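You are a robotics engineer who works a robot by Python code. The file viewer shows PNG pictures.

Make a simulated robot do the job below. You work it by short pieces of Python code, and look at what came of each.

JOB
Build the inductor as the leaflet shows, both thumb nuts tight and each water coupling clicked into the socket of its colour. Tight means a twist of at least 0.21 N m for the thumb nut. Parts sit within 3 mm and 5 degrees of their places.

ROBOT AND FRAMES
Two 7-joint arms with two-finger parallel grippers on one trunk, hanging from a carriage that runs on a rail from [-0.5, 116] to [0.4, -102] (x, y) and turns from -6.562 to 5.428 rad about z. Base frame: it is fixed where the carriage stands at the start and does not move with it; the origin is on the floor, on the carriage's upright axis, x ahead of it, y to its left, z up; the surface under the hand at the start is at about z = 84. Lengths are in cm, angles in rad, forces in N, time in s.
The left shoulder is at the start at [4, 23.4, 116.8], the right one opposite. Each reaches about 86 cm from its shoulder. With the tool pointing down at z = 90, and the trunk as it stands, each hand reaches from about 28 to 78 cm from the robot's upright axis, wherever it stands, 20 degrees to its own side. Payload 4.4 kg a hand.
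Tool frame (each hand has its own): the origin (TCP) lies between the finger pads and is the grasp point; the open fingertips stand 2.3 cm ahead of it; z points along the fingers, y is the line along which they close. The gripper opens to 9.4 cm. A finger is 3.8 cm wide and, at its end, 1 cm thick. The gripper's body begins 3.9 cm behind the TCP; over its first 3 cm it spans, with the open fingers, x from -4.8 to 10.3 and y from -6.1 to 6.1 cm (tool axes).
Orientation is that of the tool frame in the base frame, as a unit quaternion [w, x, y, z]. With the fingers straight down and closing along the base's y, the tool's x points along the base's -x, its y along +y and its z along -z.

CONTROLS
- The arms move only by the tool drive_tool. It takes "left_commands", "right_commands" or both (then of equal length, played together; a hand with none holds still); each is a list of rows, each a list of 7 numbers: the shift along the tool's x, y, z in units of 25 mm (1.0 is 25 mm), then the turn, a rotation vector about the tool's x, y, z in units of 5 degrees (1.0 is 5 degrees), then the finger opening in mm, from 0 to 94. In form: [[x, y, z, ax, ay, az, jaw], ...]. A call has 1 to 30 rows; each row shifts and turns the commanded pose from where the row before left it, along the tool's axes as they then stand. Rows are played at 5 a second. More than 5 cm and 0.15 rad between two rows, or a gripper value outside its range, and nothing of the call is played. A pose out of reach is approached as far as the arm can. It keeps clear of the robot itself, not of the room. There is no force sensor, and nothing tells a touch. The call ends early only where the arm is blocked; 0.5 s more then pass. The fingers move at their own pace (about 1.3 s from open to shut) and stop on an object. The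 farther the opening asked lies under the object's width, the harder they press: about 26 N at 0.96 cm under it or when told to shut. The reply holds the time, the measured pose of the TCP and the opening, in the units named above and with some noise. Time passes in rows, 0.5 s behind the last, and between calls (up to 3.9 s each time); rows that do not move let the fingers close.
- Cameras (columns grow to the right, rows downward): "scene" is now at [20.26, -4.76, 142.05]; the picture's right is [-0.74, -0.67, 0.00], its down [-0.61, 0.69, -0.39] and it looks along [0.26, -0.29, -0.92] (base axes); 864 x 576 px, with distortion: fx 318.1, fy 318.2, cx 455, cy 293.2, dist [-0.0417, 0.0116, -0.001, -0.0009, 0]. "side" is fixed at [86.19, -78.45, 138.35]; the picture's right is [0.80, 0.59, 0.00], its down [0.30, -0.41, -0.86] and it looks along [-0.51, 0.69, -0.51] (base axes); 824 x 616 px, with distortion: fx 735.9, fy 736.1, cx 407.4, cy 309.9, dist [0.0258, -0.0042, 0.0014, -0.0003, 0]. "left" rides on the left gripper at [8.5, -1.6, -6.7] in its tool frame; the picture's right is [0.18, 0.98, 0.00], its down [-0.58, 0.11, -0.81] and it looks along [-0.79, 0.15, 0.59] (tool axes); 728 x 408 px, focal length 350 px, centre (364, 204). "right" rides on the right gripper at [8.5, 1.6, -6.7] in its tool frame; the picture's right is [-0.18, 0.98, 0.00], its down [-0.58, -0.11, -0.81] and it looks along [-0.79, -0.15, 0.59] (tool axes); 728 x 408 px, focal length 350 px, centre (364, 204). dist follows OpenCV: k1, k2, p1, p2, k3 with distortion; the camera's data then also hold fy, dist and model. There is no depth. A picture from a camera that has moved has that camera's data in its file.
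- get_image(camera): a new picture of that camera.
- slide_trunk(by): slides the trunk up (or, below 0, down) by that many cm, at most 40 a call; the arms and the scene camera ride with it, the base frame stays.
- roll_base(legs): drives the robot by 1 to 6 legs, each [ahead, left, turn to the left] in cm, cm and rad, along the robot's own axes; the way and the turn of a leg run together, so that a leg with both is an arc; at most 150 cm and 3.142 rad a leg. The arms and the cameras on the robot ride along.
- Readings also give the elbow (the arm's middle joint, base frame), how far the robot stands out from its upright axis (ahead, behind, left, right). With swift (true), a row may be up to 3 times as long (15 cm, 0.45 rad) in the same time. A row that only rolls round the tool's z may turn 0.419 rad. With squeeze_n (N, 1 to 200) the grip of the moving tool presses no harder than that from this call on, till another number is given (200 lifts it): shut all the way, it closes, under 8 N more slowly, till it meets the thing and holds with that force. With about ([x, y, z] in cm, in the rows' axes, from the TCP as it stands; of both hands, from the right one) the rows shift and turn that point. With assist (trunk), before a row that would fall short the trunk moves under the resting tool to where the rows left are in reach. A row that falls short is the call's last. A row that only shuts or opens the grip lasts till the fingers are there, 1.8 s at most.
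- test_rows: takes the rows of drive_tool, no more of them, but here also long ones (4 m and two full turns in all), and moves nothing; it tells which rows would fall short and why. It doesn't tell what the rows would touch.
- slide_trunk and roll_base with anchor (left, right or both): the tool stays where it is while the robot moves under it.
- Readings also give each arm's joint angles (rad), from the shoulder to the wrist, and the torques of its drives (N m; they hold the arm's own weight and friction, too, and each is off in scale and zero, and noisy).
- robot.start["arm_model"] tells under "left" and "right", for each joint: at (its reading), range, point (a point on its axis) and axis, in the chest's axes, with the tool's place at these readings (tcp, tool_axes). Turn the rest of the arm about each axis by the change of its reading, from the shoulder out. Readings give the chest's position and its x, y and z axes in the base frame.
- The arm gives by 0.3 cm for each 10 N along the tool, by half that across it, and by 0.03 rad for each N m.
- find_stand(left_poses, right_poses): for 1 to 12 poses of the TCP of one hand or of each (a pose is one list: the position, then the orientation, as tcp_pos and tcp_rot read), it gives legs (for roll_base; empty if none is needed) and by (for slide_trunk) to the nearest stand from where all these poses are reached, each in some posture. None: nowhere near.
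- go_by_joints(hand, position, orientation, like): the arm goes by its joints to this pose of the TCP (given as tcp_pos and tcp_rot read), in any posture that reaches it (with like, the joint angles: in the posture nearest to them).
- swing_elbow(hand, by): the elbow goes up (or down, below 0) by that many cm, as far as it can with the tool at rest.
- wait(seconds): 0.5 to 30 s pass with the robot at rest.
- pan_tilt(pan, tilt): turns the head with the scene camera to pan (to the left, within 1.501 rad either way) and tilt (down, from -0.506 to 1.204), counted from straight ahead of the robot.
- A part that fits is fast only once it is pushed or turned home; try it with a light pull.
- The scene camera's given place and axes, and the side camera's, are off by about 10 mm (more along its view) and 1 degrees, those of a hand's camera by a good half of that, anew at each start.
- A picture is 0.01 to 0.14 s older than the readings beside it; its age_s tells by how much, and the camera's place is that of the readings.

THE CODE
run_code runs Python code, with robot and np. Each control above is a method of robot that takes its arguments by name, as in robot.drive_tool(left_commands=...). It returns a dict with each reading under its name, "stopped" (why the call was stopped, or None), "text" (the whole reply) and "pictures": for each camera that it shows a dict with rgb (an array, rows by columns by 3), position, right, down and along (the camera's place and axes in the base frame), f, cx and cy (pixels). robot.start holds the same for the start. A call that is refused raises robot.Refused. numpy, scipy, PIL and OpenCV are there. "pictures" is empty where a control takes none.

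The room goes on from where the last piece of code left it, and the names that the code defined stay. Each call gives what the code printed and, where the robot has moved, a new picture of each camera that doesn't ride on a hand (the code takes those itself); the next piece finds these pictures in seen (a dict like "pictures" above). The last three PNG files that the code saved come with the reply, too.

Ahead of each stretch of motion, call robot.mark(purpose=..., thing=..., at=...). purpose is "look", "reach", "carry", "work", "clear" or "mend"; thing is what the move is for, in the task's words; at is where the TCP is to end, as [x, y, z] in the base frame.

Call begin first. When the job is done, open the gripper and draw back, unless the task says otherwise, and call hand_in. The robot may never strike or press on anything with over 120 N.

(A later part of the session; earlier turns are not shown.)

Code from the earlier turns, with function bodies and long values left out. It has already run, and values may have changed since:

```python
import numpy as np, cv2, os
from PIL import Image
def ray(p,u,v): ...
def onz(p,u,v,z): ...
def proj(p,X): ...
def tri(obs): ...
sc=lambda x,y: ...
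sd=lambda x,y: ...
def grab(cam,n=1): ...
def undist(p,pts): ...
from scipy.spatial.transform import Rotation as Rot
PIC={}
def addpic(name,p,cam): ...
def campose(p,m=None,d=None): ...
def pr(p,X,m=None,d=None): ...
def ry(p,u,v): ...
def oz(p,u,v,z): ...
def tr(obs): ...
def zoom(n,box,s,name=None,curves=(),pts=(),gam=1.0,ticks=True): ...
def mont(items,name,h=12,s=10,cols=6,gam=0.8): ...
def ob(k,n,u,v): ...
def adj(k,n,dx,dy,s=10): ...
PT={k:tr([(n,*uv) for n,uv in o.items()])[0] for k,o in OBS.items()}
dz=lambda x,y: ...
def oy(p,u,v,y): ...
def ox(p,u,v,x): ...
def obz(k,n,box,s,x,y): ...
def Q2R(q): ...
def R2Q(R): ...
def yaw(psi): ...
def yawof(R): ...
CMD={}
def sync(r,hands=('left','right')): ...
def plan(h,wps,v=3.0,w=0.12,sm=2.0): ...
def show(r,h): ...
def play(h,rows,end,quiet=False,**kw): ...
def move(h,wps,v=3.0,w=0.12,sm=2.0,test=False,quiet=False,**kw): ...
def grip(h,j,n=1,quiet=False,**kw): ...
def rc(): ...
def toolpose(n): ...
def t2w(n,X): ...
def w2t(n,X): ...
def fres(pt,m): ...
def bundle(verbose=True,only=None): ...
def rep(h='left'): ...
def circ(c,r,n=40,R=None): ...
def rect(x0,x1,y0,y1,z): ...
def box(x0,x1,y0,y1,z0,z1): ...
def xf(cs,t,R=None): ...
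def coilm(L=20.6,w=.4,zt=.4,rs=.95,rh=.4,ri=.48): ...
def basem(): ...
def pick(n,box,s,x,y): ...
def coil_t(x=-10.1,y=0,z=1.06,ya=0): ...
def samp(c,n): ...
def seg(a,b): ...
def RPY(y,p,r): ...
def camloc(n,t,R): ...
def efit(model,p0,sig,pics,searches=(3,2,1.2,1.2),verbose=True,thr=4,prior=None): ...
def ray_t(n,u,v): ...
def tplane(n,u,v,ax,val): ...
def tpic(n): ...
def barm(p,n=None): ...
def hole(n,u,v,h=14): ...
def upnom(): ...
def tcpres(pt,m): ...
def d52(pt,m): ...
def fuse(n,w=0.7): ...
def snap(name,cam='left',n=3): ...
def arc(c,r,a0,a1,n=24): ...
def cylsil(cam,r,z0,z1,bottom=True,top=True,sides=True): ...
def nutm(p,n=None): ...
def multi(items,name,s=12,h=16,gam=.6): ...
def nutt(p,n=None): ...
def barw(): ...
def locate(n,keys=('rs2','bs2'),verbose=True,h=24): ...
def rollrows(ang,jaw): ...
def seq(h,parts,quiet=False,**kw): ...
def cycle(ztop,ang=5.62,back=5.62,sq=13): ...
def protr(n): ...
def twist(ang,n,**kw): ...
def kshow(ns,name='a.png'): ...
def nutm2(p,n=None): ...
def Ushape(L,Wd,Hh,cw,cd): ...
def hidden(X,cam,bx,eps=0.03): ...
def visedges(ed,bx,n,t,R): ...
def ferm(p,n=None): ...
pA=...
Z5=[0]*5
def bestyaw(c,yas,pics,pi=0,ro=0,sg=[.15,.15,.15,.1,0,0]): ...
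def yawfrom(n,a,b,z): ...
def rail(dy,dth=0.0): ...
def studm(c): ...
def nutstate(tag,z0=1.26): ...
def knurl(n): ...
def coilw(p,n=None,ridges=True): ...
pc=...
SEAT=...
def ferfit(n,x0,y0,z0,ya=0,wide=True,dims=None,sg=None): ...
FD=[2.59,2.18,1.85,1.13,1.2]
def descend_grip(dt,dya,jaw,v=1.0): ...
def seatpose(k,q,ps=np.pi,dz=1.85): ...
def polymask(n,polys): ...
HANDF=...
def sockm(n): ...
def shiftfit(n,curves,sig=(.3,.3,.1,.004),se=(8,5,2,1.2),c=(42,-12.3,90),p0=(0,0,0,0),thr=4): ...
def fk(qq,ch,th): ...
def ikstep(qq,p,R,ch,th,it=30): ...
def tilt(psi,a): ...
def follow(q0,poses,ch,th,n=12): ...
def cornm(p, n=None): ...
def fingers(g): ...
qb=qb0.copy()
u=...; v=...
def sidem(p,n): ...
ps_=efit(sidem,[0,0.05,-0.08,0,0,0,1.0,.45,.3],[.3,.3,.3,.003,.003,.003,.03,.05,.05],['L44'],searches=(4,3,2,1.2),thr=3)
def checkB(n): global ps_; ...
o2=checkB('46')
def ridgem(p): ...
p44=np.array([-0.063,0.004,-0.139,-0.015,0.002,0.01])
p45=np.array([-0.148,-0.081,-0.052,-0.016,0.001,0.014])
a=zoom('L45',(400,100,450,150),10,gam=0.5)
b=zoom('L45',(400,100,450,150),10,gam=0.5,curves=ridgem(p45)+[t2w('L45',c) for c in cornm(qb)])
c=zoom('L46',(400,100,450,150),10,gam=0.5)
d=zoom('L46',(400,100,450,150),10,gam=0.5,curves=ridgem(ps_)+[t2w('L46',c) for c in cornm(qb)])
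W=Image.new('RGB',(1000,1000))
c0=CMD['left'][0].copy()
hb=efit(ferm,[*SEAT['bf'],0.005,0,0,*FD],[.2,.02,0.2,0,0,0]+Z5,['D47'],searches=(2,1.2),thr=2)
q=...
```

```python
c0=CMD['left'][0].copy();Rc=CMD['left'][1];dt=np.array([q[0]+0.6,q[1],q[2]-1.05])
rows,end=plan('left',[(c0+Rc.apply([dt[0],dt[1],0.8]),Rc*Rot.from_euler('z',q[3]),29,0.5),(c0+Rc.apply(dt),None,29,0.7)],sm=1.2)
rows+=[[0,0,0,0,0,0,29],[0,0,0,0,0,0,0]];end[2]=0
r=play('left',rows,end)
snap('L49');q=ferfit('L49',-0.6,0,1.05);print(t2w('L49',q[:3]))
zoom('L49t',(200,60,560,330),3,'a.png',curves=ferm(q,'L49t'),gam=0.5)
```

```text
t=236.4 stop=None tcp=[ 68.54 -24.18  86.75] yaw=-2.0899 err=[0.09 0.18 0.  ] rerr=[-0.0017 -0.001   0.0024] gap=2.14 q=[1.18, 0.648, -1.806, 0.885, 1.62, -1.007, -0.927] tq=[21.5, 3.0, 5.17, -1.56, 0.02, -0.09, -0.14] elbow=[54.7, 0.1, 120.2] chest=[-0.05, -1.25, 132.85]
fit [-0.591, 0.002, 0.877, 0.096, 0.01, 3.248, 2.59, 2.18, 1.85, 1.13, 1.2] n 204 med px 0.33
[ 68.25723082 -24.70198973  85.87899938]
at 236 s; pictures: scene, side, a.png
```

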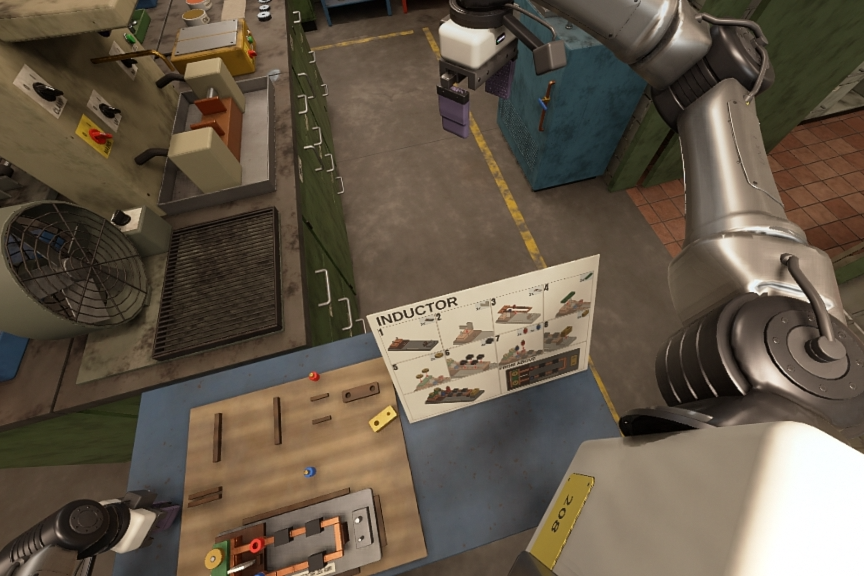

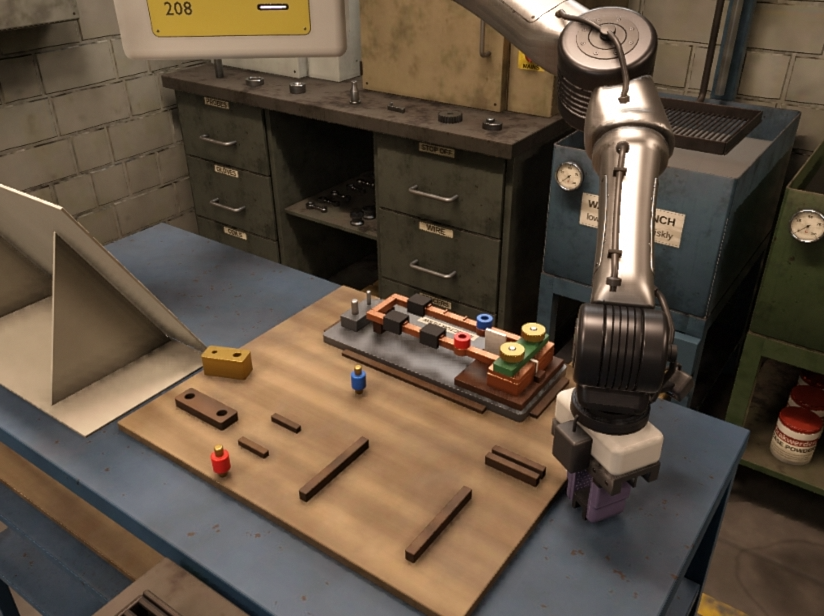

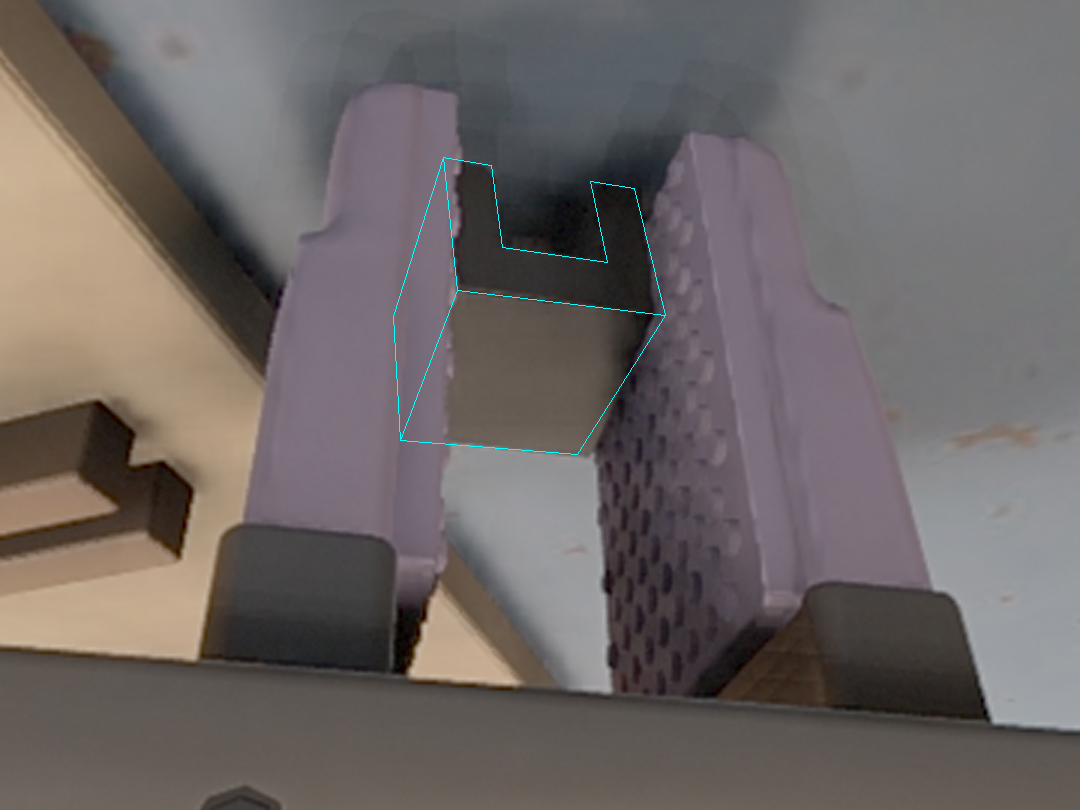

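```python
q=ferfit('L49',-0.62,0.02,1.0,wide=False,sg=[.15,0,.15,0,0,0])
c0=CMD['left'][0].copy();tp,Rp=seatpose('bn',q);OFF=np.array([0.03,0.0,-0.03])
robot.mark(purpose='carry',thing='fourth black U block (ferrite) onto the blue leg',at=(tp-[0,0,1.85]).round(1).tolist())
wps=[(c0+[0.15,0,2.2],None,None,1.4),(np.array([64.5,-22.0,95.5]),yaw(-2.35),None,3.0),(np.array([55,-15.5,97.2]),yaw(-2.8),None,3.0),(tp+[1.8,-0.6,3.0]-OFF,Rp,None,3.0),(tp+[0,0,1.2]-OFF,None,None,1.5),(tp-OFF,None,None,1.0)]
t=move('left',wps,w=0.14,test=True)
if 'every row' in t['text']:
    r=move('left',wps,w=0.14)
    snap('L50');q=ferfit('L50',*q[:3],wide=False,sg=[.1,0.02,.1,0.003,0.003,0.003]);polymask('L50',HANDF)
    p,cv=shiftfit('L50',coilw(pc,'L50')+sockm('L50'),se=(6,4,2,1.2))
    print('block rel seat',t2w('L50',q[:3])-p[:3]-SEAT['bn'])
    zoom('L50',(200,0,560,270),3,'a.png',curves=cv+[t2w('L50',c) for c in ferm(q,'L50t')],gam=0.6)
```

```text
fit [-0.717, 0.02, 0.999, 0.0, 0.0, 3.142, 2.59, 2.18, 1.85, 1.13, 1.2] n 198 med px 0.31
17 every row is in reach
t=240.1 stop=None tcp=[43.27 -9.68 93.48] yaw=-3.1376 err=[-0.01  0.03 -0.17] rerr=[-0.002 -0.002 -0.001] gap=2.13 q=[1.316, 1.08, -2.056, 2.201, 1.002, -1.098, -0.944] tq=[12.33, 2.4, 5.44, 2.91, -0.14, -0.09, -0.21] elbow=[57.54, 14.78, 125.88] chest=[-0.09, -1.29, 132.59]
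fit [-0.643, -0.005, 0.941, 0.001, -0.002, 3.15, 2.59, 2.18, 1.85, 1.13, 1.2] n 178 med px 0.26
fit [-0.041, 0.059, -0.073, -0.01] n 191 med px 0.29
block rel seat [0.09762993 0.02853708 1.86812473]
at 240 s; pictures: scene, side, a.png
```

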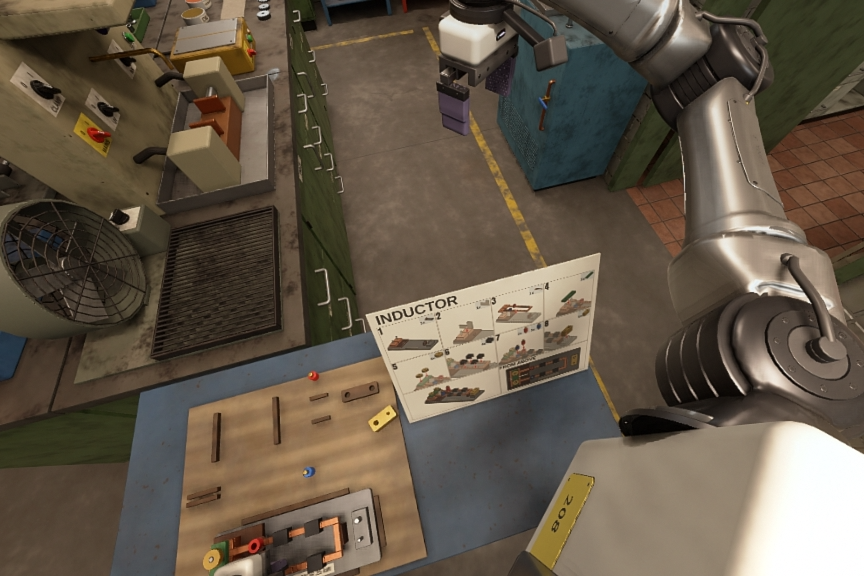

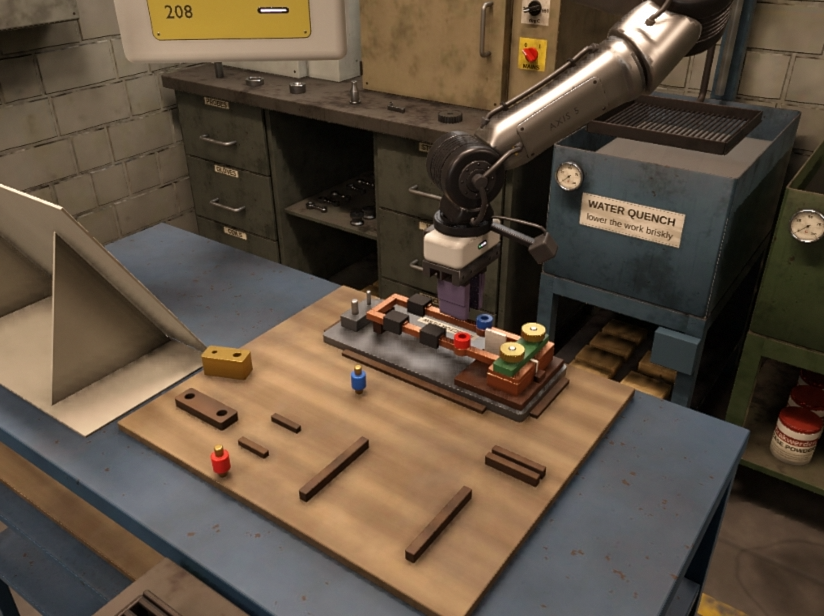

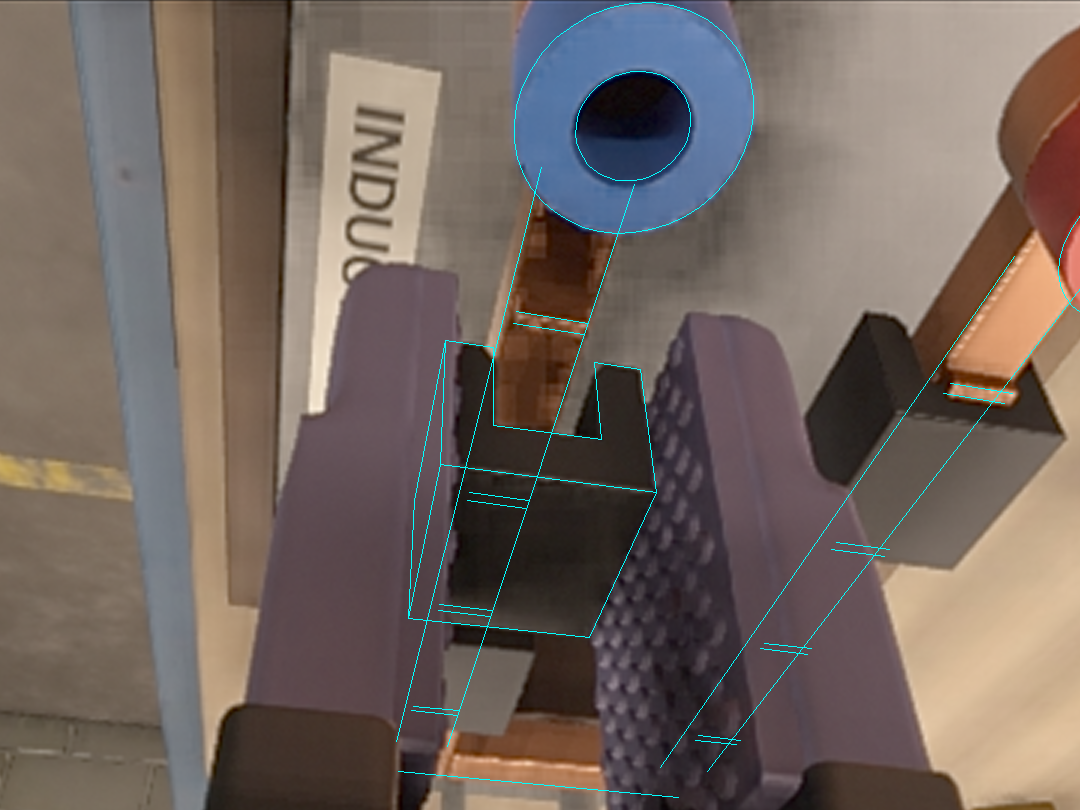

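```python
c0=CMD['left'][0].copy()
r=move('left',[(c0+[-0.05,-0.02,-0.5],None,None,0.7),(c0+[-0.05,-0.02,-1.9],None,None,0.6)],sm=1.2)
snap('L51');q=ferfit('L51',*q[:3],wide=False,sg=[.1,0.02,.1,0.003,0.003,0.003]);polymask('L51',HANDF)
p,cv=shiftfit('L51',coilw(pc,'L51')+sockm('L51'),p0=(0,0.03,0,0),se=(4,3,2,1.2))
print('block rel seat',t2w('L51',q[:3])-p[:3]-SEAT['bn'])
zoom('L51',(200,0,560,270),3,'a.png',curves=cv,gam=0.6)
```

```text
t=241.5 stop=None tcp=[43.27 -9.7  91.86] yaw=-3.1376 err=[0.04 0.03 0.11] rerr=[-0.002 -0.    -0.001] gap=2.13 q=[1.279, 1.059, -2.061, 2.162, 0.974, -1.068, -0.939] tq=[11.77, 3.33, 5.32, 1.71, -0.16, -0.28, -0.04] elbow=[57.66, 14.41, 125.24] chest=[-0.11, -1.29, 132.59]
fit [-0.603, 0.034, 0.915, 0.052, -0.004, 3.212, 2.59, 2.18, 1.85, 1.13, 1.2] n 184 med px 0.31
fit [-0.003, 0.064, 0.07, -0.01] n 167 med px 0.32
block rel seat [ 0.0929657  -0.0724619   0.07702429]
at 242 s; pictures: scene, side, a.png
```

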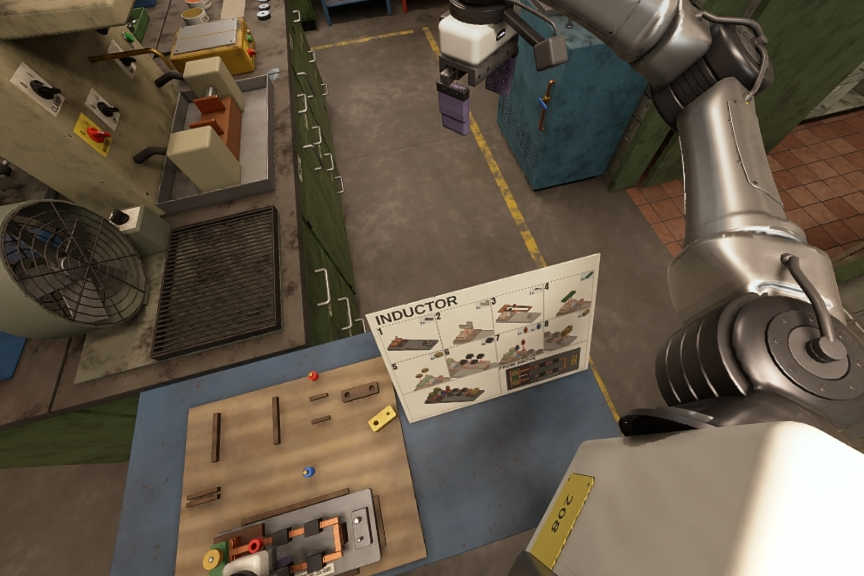

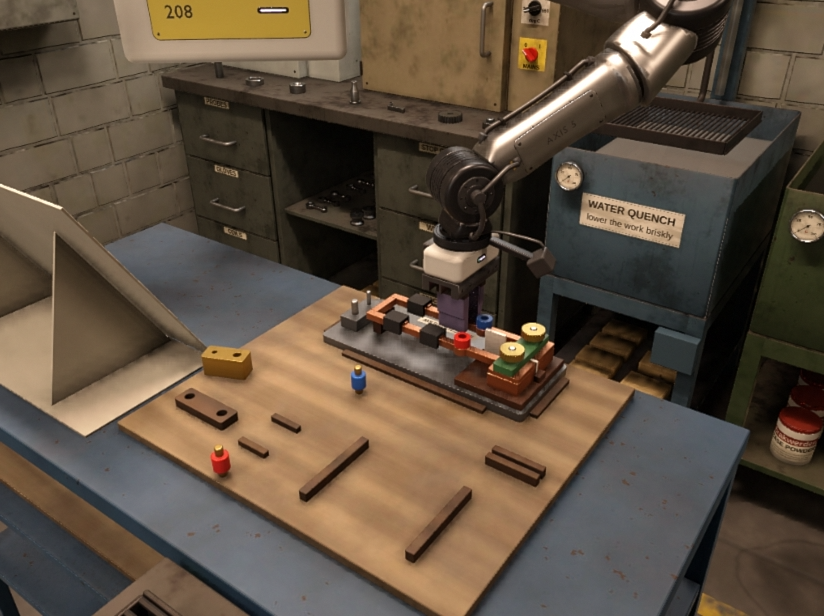

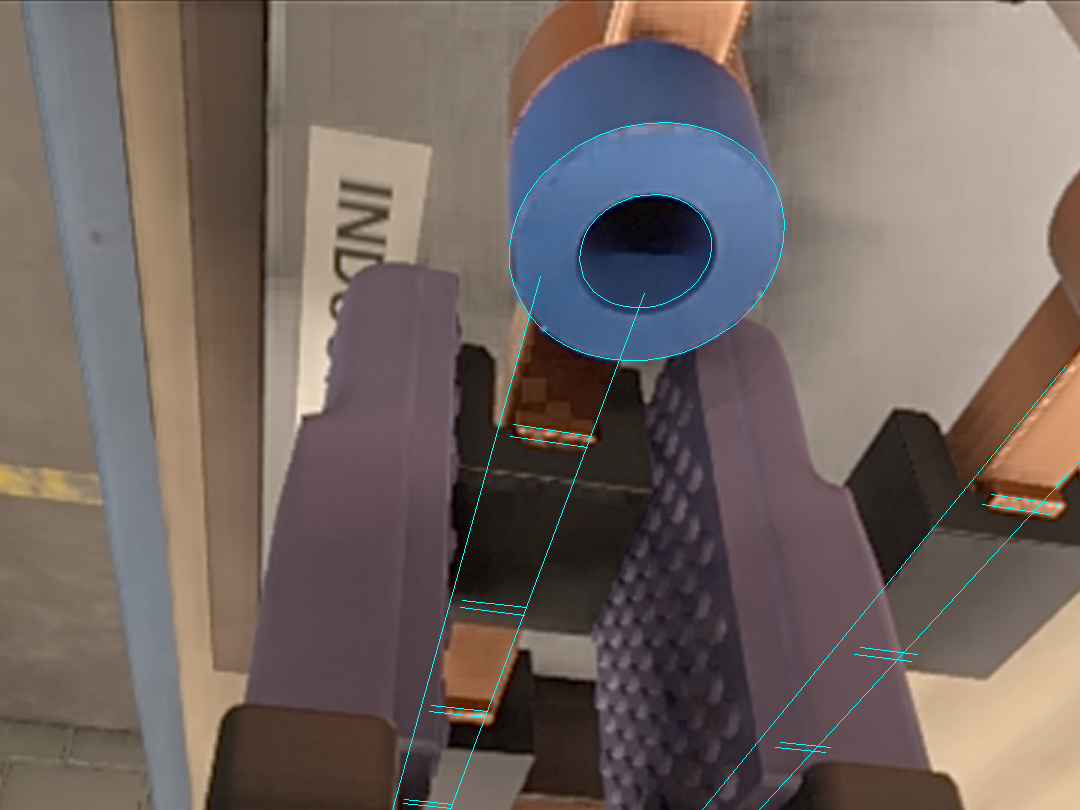

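```python
def plugm(p,n,sel='snb'):
    # origin: centre of the body's top face; p: x,y,z,rx,ry,Rb,Hb,Rn,Hn,Rs,Hs ; flip if tool frame
    x,y,z,rx,ry,Rb,Hb,Rn,Hn,Rs,Hs=p;R=Rot.from_rotvec([rx,ry,0])
    if n.endswith('t'):R=R*Rot.from_euler('x',np.pi)
    cam=camloc(n,(x,y,z),R);a=np.arctan2(cam[1],cam[0]);tn=cam[2]/np.hypot(cam[0],cam[1]);cs=[]
    if 'b' in sel:cs+=cylsil(cam,Rb,-Hb+.05,-.05,top=False,bottom=False)+[arc((0,0,-Hb),Rb-.02,a-1.3,a+1.3),arc((0,0,0),Rb-.02,a+1.2,a+2.3),arc((0,0,0),Rb-.02,a-2.3,a-1.2)]
    if 'n' in sel:cs+=cylsil(cam,Rn,0.05,Hn-.1,top=False,bottom=False)+[arc((0,0,0),Rn,a-1.3,a+1.3),arc((0,0,Hn),Rn-.05,a+1.9,a+4.4)]
    if 's' in sel:
        z1=-Hb-max(0.05,np.sqrt(0.81-0.18)*tn)
        if z1>-Hb-Hs+0.25:cs+=cylsil(cam,Rs,-Hb-Hs+.1,z1,top=False,bottom=False)
        else:cs+=[arc((0,0,-Hb-Hs),Rs-.03,a-.3,a+.3)]*2
        cs+=[arc((0,0,-Hb-Hs),Rs-.03,a-1.1,a+1.1)]
    return xf(cs,(x,y,z),R)
ims=[]
for n,k in[('L37','blue'),('L38','blue'),('L39','blue'),('L46','blue'),('D47','blue'),('L15','red'),('L40','red'),('D47','red')]:
    X=PT[k+' plug top']-[0,0,1.9];u_,v_=pr(n,X)[0];d=np.linalg.norm(campose(PIC[n])[1]-X);h=PIC[n]['f']*2.4/d*1.15
    ims.append(zoom(n,(u_-h,v_-h,u_+h,v_+h),400/(2*h),gam=0.7,curves=plugm([*PT[k+' plug top'][:2],87.85,0,0,.9,1.8,.4,.95,.42,1.0],n)))
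W=Image.new('RGB',(1600,800))
for i,im in enumerate(ims):W.paste(im,(400*(i%4),400*(i//4)))
W.save('a.png')
```

```text
at 242 s; pictures: a.png
```

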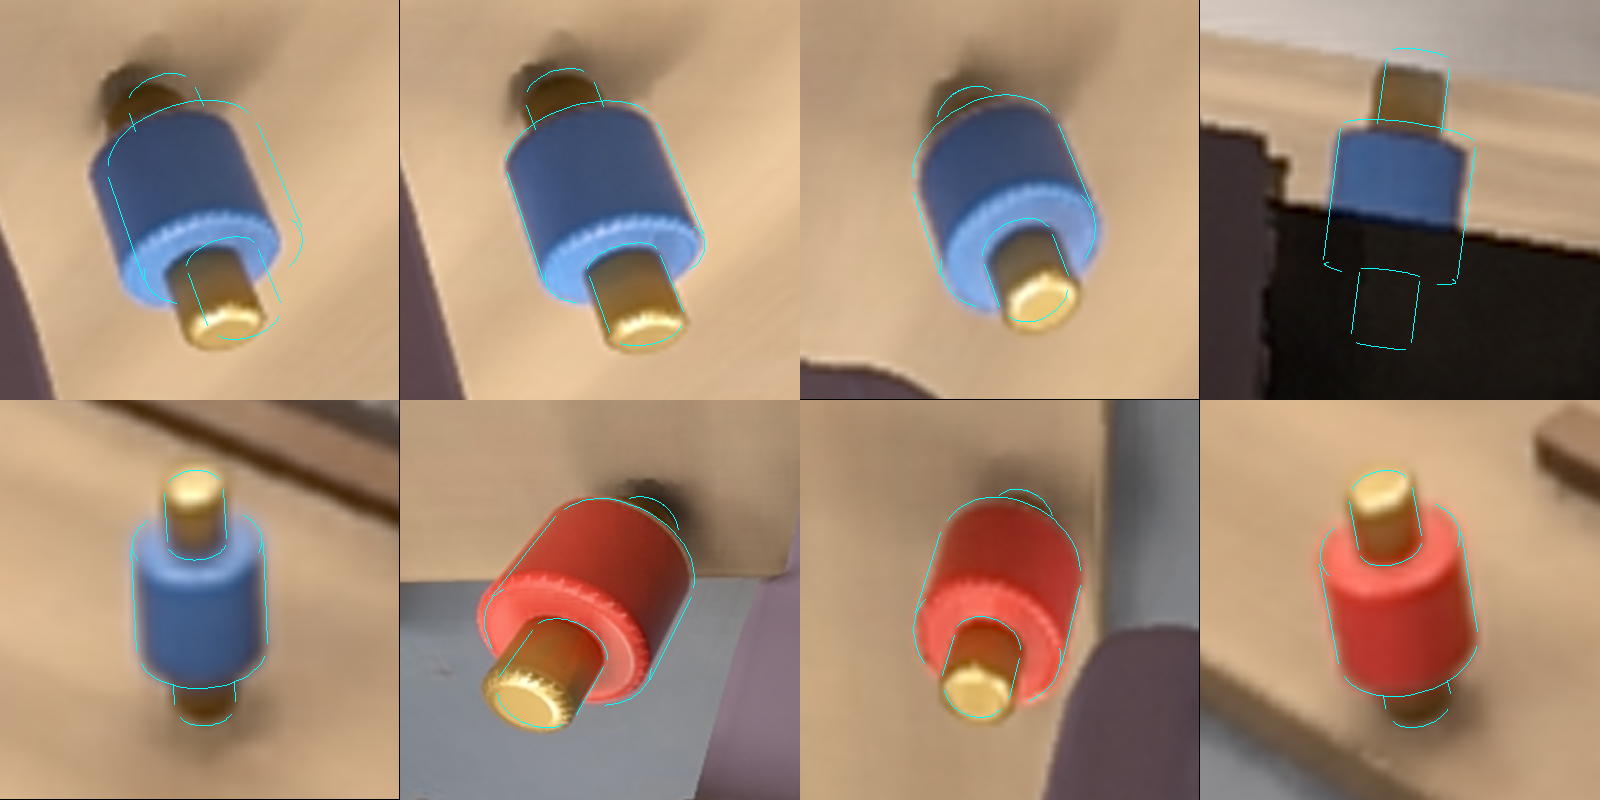

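```python
sg=[.2,.2,.1,0,0,.05,.1,.05,.1,.05,.1]
for n in('L38','L39','L15','L40'):PIC[n].pop('mask',None)
pb=efit(plugm,[38.46,-24.32,87.87,0,0,.87,1.8,.43,1.0,.45,1.0],sg,['L38','L39'],searches=(3,2,1.2),thr=3)
pr_=efit(plugm,[35.91,-43.42,87.87,0,0,*pb[5:]],sg,['L15','L40'],searches=(3,2,1.2),thr=3)
PD=[0.87,1.8,0.44,1.0,0.45,1.0]
c0=CMD['left'][0].copy()
robot.mark(purpose='clear',thing='fourth black U block on the blue leg',at=[43.2,-9.8,95.5])
grip('left',36,quiet=True)
robot.mark(purpose='reach',thing='blue water coupling',at=[38.1,-24.3,88.7])
hov=np.array([pb[0]-0.35,pb[1],87.85+0.85+2.6])
wps=[(c0+[0,0,3.3],None,36,1.8),(np.array([40.3,-18.5,95.6]),None,34,3.0),(hov+[0,0,2.2],yaw(np.pi),34,2.6),(hov,None,34,1.6)]
r=move('left',wps,w=0.14)
snap('L52');qp=efit(plugm,[*w2t('L52',pb[:3]),0,0,*PD],[.3,.3,.3,0,0,0,0,0,0,0,0],[tpic('L52')],searches=(6,4,2,1.2),thr=3)
print(t2w('L52',qp[:3]))
zoom('L52t',(280,0,480,150),5,'a.png',curves=plugm(qp,'L52t'),gam=0.7)
snap('D52','side',6)
for k in SEAT:
    hb=efit(ferm,[*SEAT[k],0.005,0,0,*FD],[.2,.02,0.2,0,0,0]+Z5,['D52'],searches=(2,1.2),thr=2,verbose=False);print(k,(hb[:3]-SEAT[k]).round(2))
zoom('D52',(360,270,520,370),7,'b.png',gam=0.6,curves=[c for k in SEAT for c in ferm([*SEAT[k],0.005,0,0,*FD],'D52')])
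```

```text
fit [38.315, -24.419, 87.807, 0.0, 0.0, 0.887, 1.835, 0.433, 0.997, 0.484, 0.905] n 222 med px 0.22
fit [35.82, -43.438, 87.831, 0.0, 0.0, 0.899, 1.878, 0.447, 0.93, 0.477, 0.856] n 338 med px 0.16
t=245.2 stop=None tcp=[ 38.04 -24.43  91.28] yaw=-3.1376 err=[ 0.08 -0.01 -0.02] rerr=[-0.002 -0.002  0.004] gap=3.42 q=[1.276, 0.642, -1.96, 1.895, 1.126, -1.136, -0.833] tq=[18.24, 1.95, 6.77, 1.63, -0.04, -0.22, -0.02] elbow=[55.32, -0.88, 122.42] chest=[0.09, -1.32, 132.81]
fit [0.444, -0.138, 3.22, 0.0, 0.0, 0.87, 1.8, 0.44, 1.0, 0.45, 1.0] n 159 med px 0.31
[ 38.50469449 -24.26324889  88.07291199]
rf [-0.01  0.   -0.01]
rn [0.13 0.   0.03]
bf [-0.    0.    0.04]
bn [0.14 0.   0.03]
at 245 s; pictures: scene, side, a.png, b.png
```

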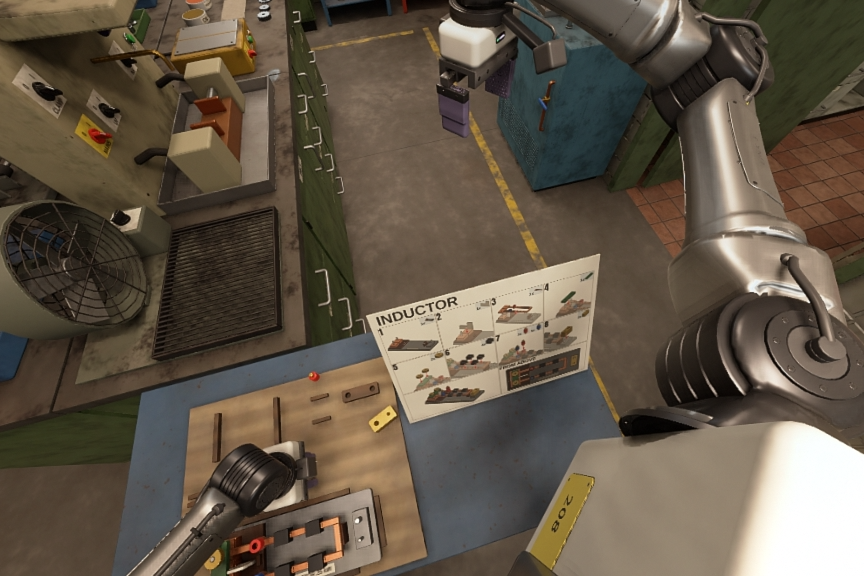

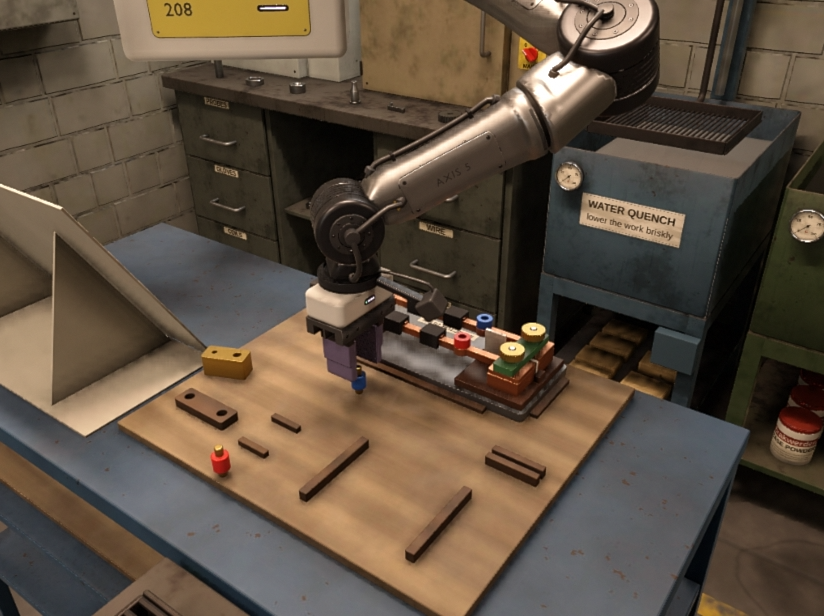

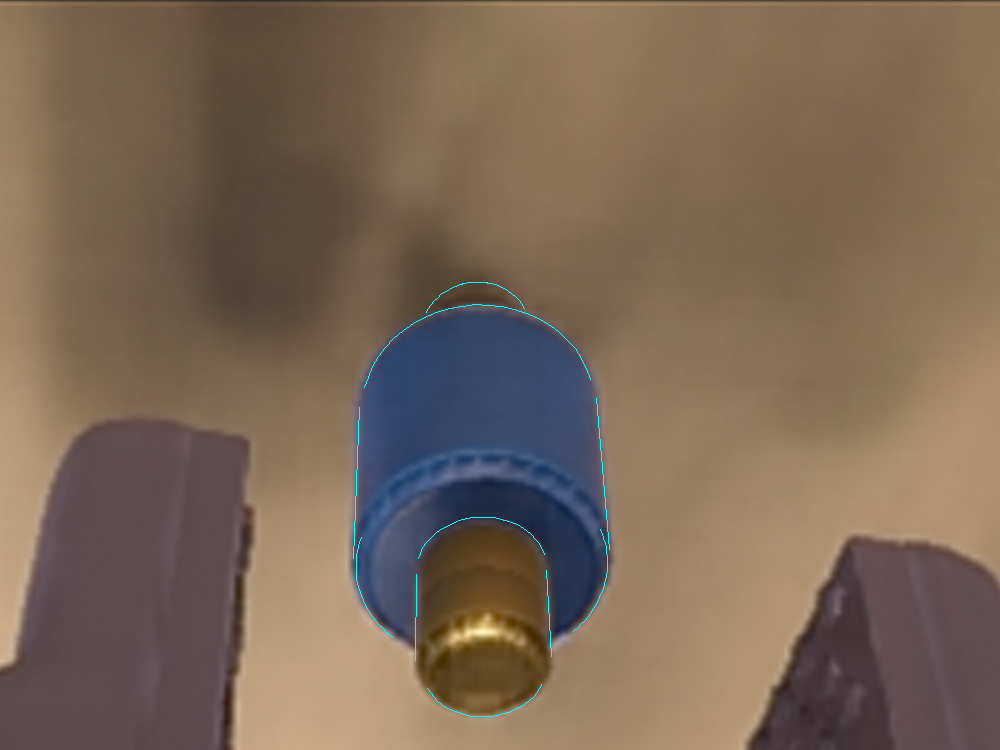

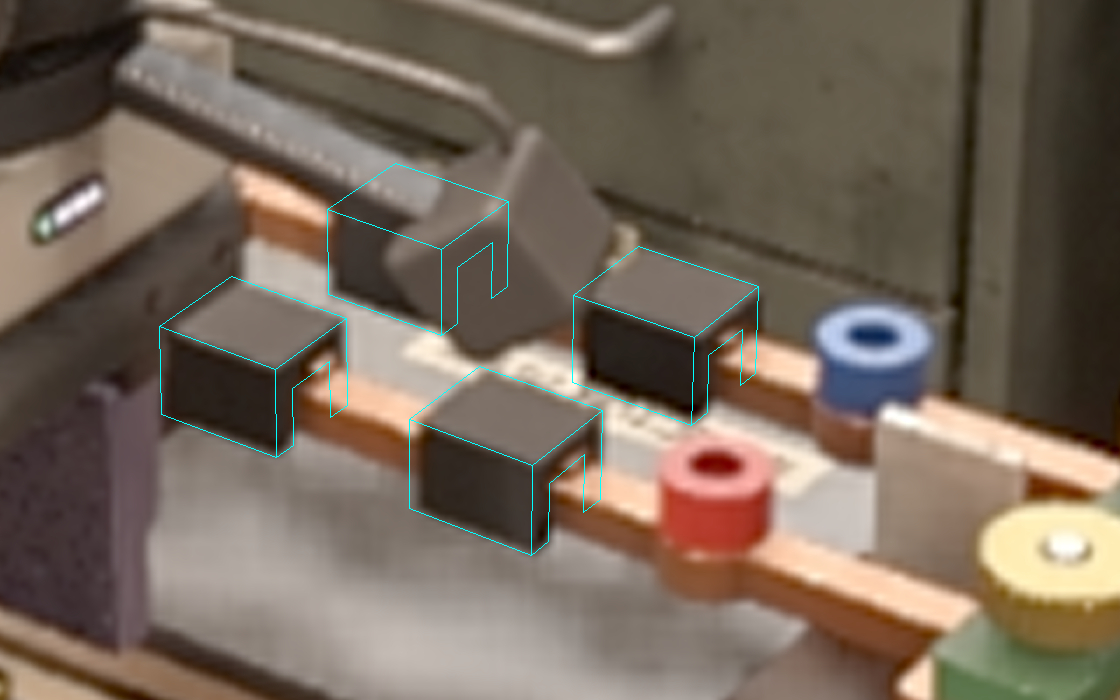

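```python
PD=[0.895,1.85,0.44,0.97,0.475,0.9]
qp=efit(plugm,[*w2t('L52',[38.4,-24.3,87.82]),0,0,*PD],[.3,.3,.06,0,0,0,0,0,0,0,0],['L52t'],searches=(6,4,2,1.2),thr=3)
print(t2w('L52',qp[:3]))
r=descend_grip([qp[0]-0.35,qp[1]-0.02,qp[2]-0.8],0,26)
snap('L53');qp=efit(plugm,[0.35,0.02,0.8,0,0,*PD],[.2,.05,.2,0.005,0.02,0,0,0,0,0,0],[tpic('L53')],searches=(5,3,2,1.2),thr=3)
print(t2w('L53',qp[:3]))
zoom('L53t',(280,50,480,220),5,'a.png',curves=plugm(qp,'L53t'),gam=0.7)
```

```text
fit [0.275, -0.095, 3.393, 0.0, 0.0, 0.895, 1.85, 0.44, 0.97, 0.475, 0.9] n 177 med px 0.29
[ 38.33598658 -24.30760344  87.89978845]
t=247.2 stop=None tcp=[ 37.94 -24.15  88.73] yaw=-3.1376 err=[0.05 0.15 0.02] rerr=[-0.002 -0.002  0.004] gap=1.65 q=[1.23, 0.623, -1.97, 1.845, 1.091, -1.103, -0.838] tq=[17.48, 0.52, 7.21, 2.57, 0.03, -0.1, -0.06] elbow=[54.35, -0.85, 120.99] chest=[0.09, -1.31, 132.81]
fit [0.518, -0.026, 0.697, -0.008, -0.025, 0.895, 1.85, 0.44, 0.97, 0.475, 0.9] n 160 med px 0.23
[ 38.45643073 -24.14559537  88.01363562]
at 247 s; pictures: scene, side, a.png
```

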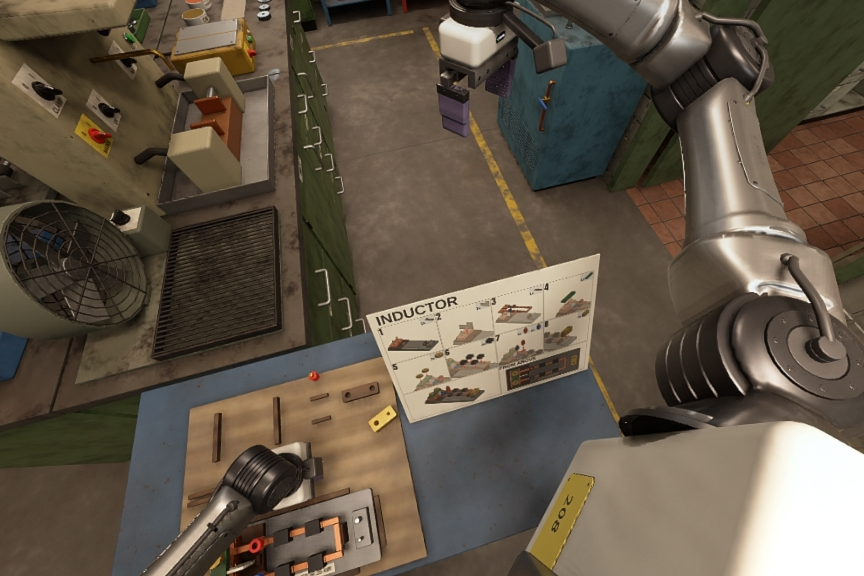

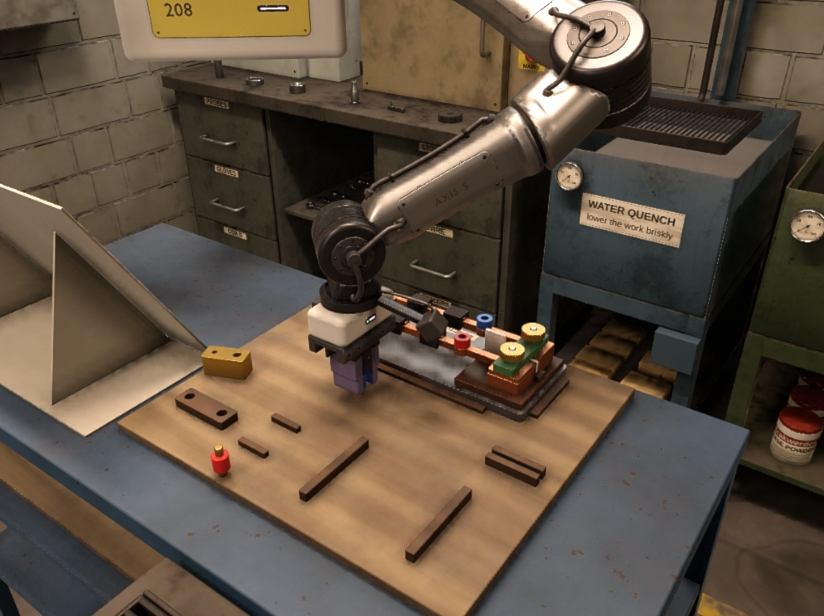

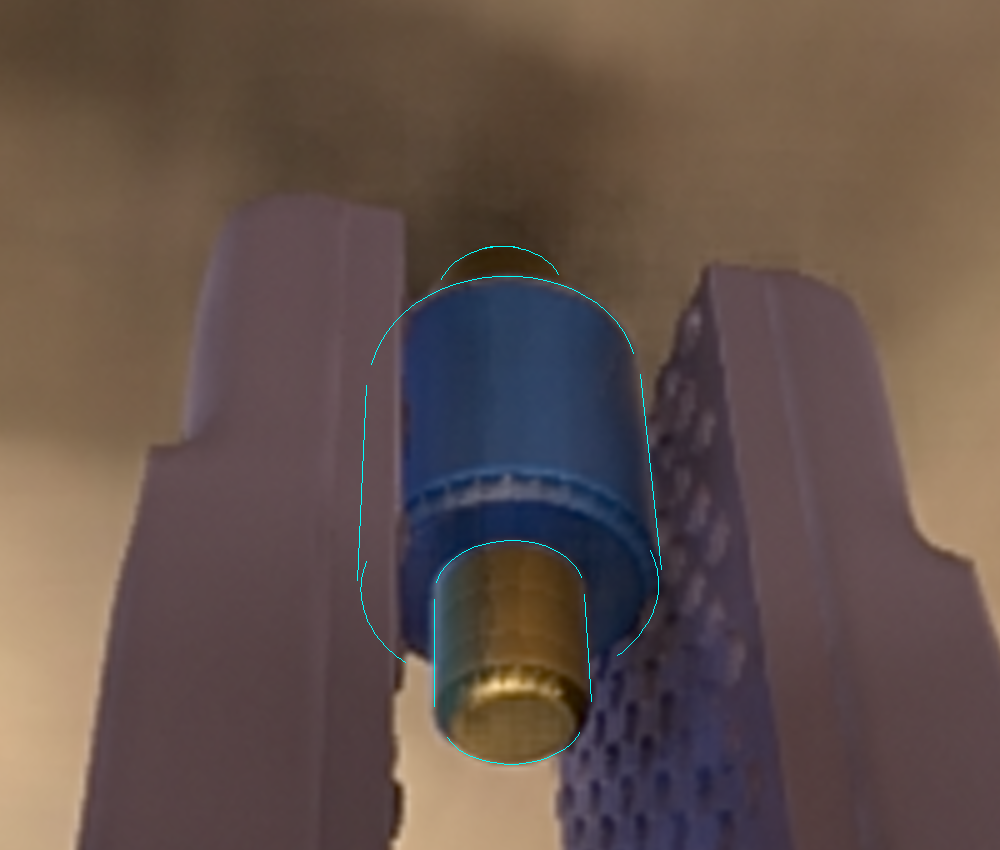

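```python
c0=CMD['left'][0].copy();Rp=CMD['left'][1];qp[:3]=[0.35,0.02,0.85]
tp=PT['bs2']+[0,0,0.65+2.75]-Rp.apply(qp[:3]);OFF=np.array([0.03,0,-0.03])
robot.mark(purpose='carry',thing='blue water coupling into the blue socket',at=(tp-[0,0,1.55]).round(1).tolist())
wps=[(c0+[0,0,2.6],None,None,1.3),(c0+[1.2,2.2,7.6],None,None,2.6),(tp+[-0.8,-1.4,1.7]-OFF,None,None,2.6),(tp+[0,0,0.9]-OFF,None,None,1.3),(tp-OFF,None,None,0.8)]
r=move('left',wps,w=0.14)
snap('L54');snap('D54','side',8)
zoom('L54',(280,0,480,220),4.5,'a.png',curves=sockm(0)+[t2w('L54',c) for c in plugm(qp,tpic('L54'))],gam=0.7)
u,v=pr('D54',PT['bs2']+[0,0,1.5])[0].astype(int)
zoom('D54',(u-35,v-35,u+35,v+35),14,'b.png',curves=sockm(0)+plugm([*t2w('L54',qp[:3]),0,0,*PD],'D54'),gam=0.7)
```

```text
t=250.4 stop=None tcp=[46.54 -9.63 95.66] yaw=-3.1376 err=[0.04 0.06 0.07] rerr=[-0.002 -0.002  0.004] gap=1.65 q=[1.368, 1.143, -2.026, 2.171, 1.1, -1.11, -1.075] tq=[11.96, 1.01, 6.95, 2.59, 0.03, -0.12, 0.01] elbow=[57.49, 16.56, 127.69] chest=[-0.1, -1.31, 132.58]
at 250 s; pictures: scene, side, a.png, b.png
```

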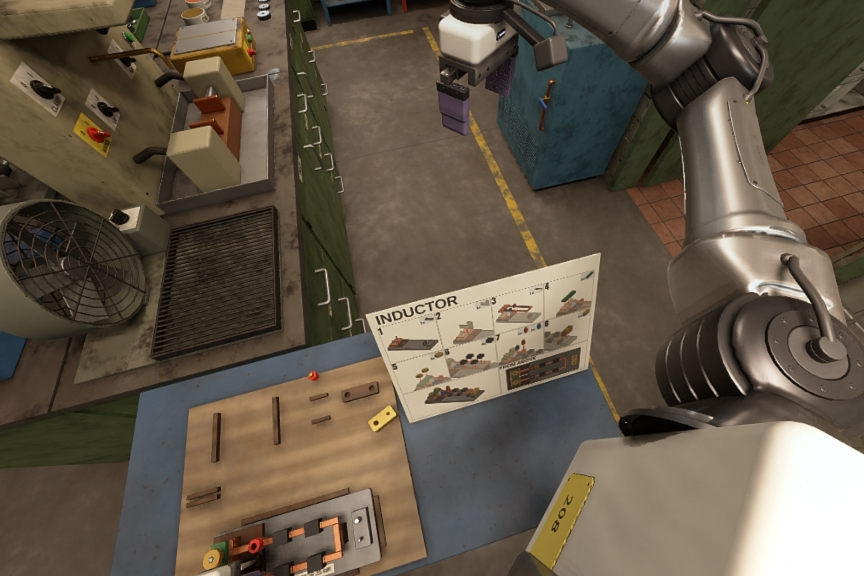

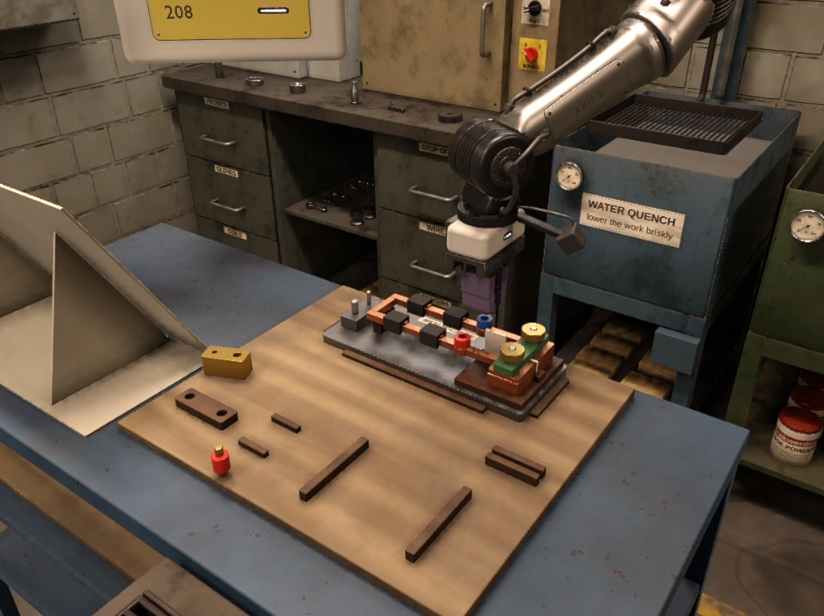

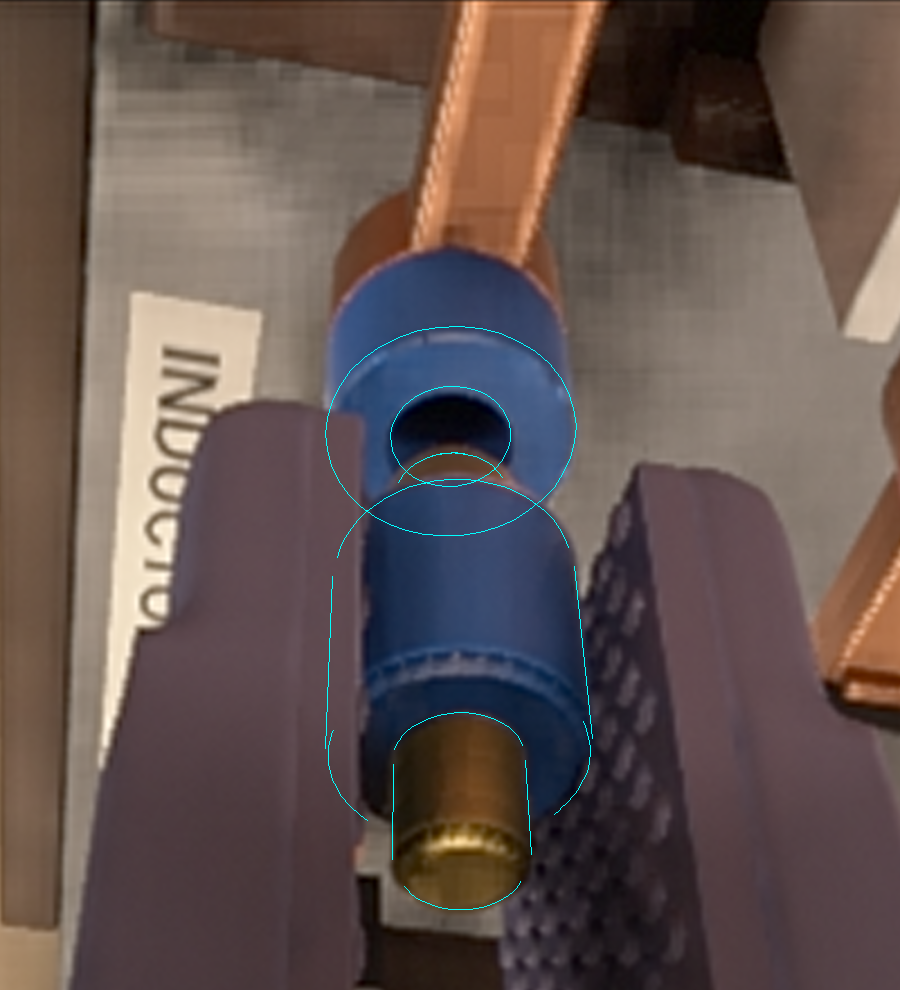

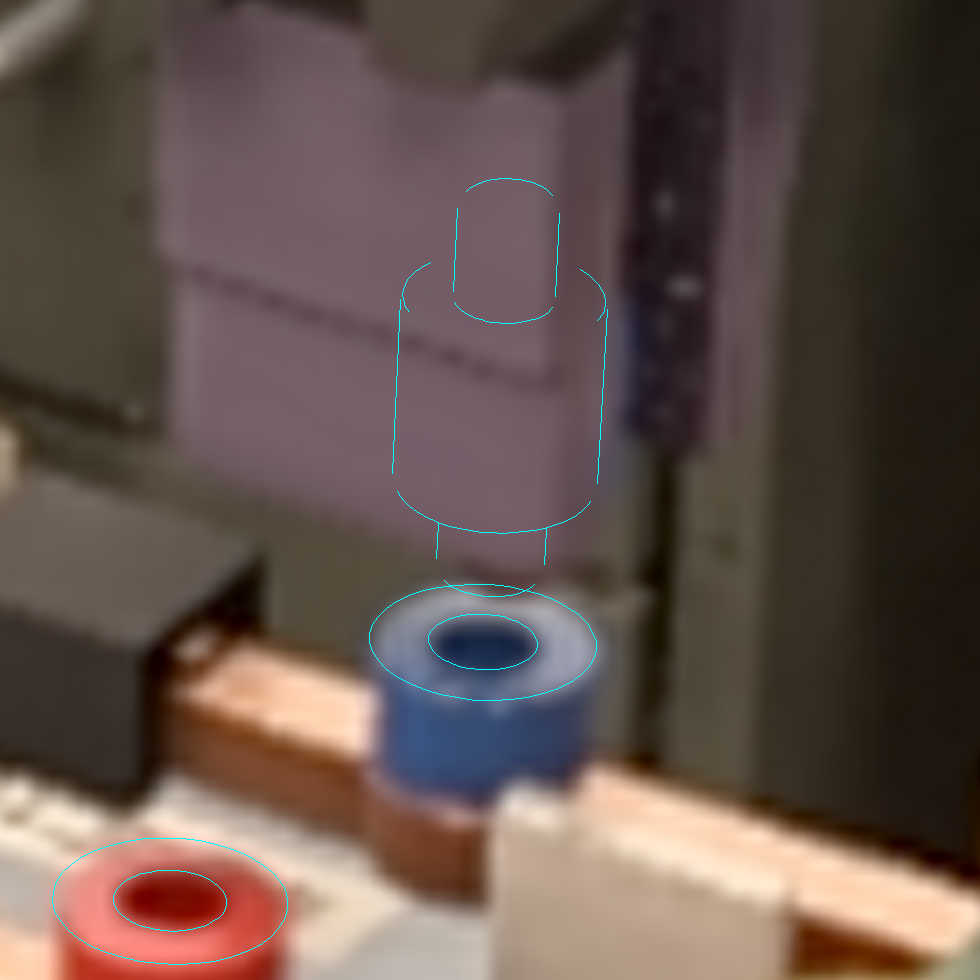

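```python
def sockfit(n,k):
    def m(p,nn):
        c=PT[k]+p[:3];cam=campose(PIC[nn])[1]-c;a=np.arctan2(cam[1],cam[0])
        return [arc(c,p[3],a-1.9,a+1.9)]+xf(cylsil(cam,p[4],-0.95,-0.1,top=False,bottom=False),c)+[arc(c-[0,0,p[5]],p[4],a-1.3,a+1.3)]
    return m
HANDP=[[(305,82),(356,86),(364,92),(364,112),(368,98),(395,98),(408,115),(420,100),(468,100),(495,160),(530,255),(728,290),(728,408),(0,408),(0,260),(262,255),(280,180),(295,135)]]
polymask('L54',HANDP)
m=sockfit('L54','bs2')
# hole radius, outer radius and collar height from the close views
for n,k in(('L51','bs2'),('L38','rs2'),('L50','bs2')):
    mm=lambda p,nn,k=k:[circ(PT[k]+p[:3],p[3]),arc(PT[k]+p[:3],p[4],1.9,4.4)]+xf(cylsil(campose(PIC[nn])[1]-PT[k]-p[:3],p[4],-0.95,-0.1,top=False,bottom=False),PT[k]+p[:3])
    mk=PIC[n].pop('mask');efit(mm,[0,0.04,0,.5,.99],[.2,.2,.03,.05,.05],[n],searches=(3,2,1.2));PIC[n]['mask']=mk
cs=[c for c in coilw(pc,'L54')]
p54,cv=shiftfit('L54',[arc(PT['bs2'],0.5,-1.9,1.9),circ(PT['rs2'],0.5)]+xf(cylsil(campose(PIC['L54'])[1]-PT['bs2'],0.99,-0.95,-0.1,top=False,bottom=False),PT['bs2'])+[c for k in SEAT for c in ferm([*SEAT[k],0.005,0,0,*FD],'L54') if k=='rn'],se=(4,3,2,1.2),c=PT['bs2'])
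zoom('L54',(300,0,620,220),3.5,'a.png',curves=cv,gam=0.7)
PIC['L54'].pop('mask');tpic('L54')
mk=np.ones((408,728),np.uint8);cv2.fillPoly(mk,[np.array([(300,80),(362,90),(363,220),(280,220)],np.int32)],0);PIC['L54t']['mask']=mk>0
q1=efit(plugm,[0.45,0,0.75,0,0,*PD],[.2,.05,.2,0.005,0.02,0.01,0.03,0.01,0.03,0.01,0.05],['L54t'],searches=(3,2,1.2),thr=3)
zoom('L54t',(340,80,430,210),8,'b.png',curves=plugm(q1,'L54t'),gam=0.7)
X=t2w('L54',q1[:3])-p54[:3];print('body top rel socket',X-PT['bs2'])
zoom('D54',(u-15,v-15,u+20,v+20),28,'c.png',curves=sockm(0)+plugm([*X,0,0,*q1[5:]],'D54'),gam=0.5)
```

```text
fit [-0.046, -0.013, 0.002, 0.52, 0.998] n 144 med px 0.31
Traceback (most recent call last):
  File "code112", line 12, in <module>
    mk=PIC[n].pop('mask');efit(mm,[0,0.04,0,.5,.99],[.2,.2,.03,.05,.05],[n],searches=(3,2,1.2));PIC[n]['mask']=mk
KeyError: 'mask'
at 250 s; pictures: none, as the robot has not moved
```

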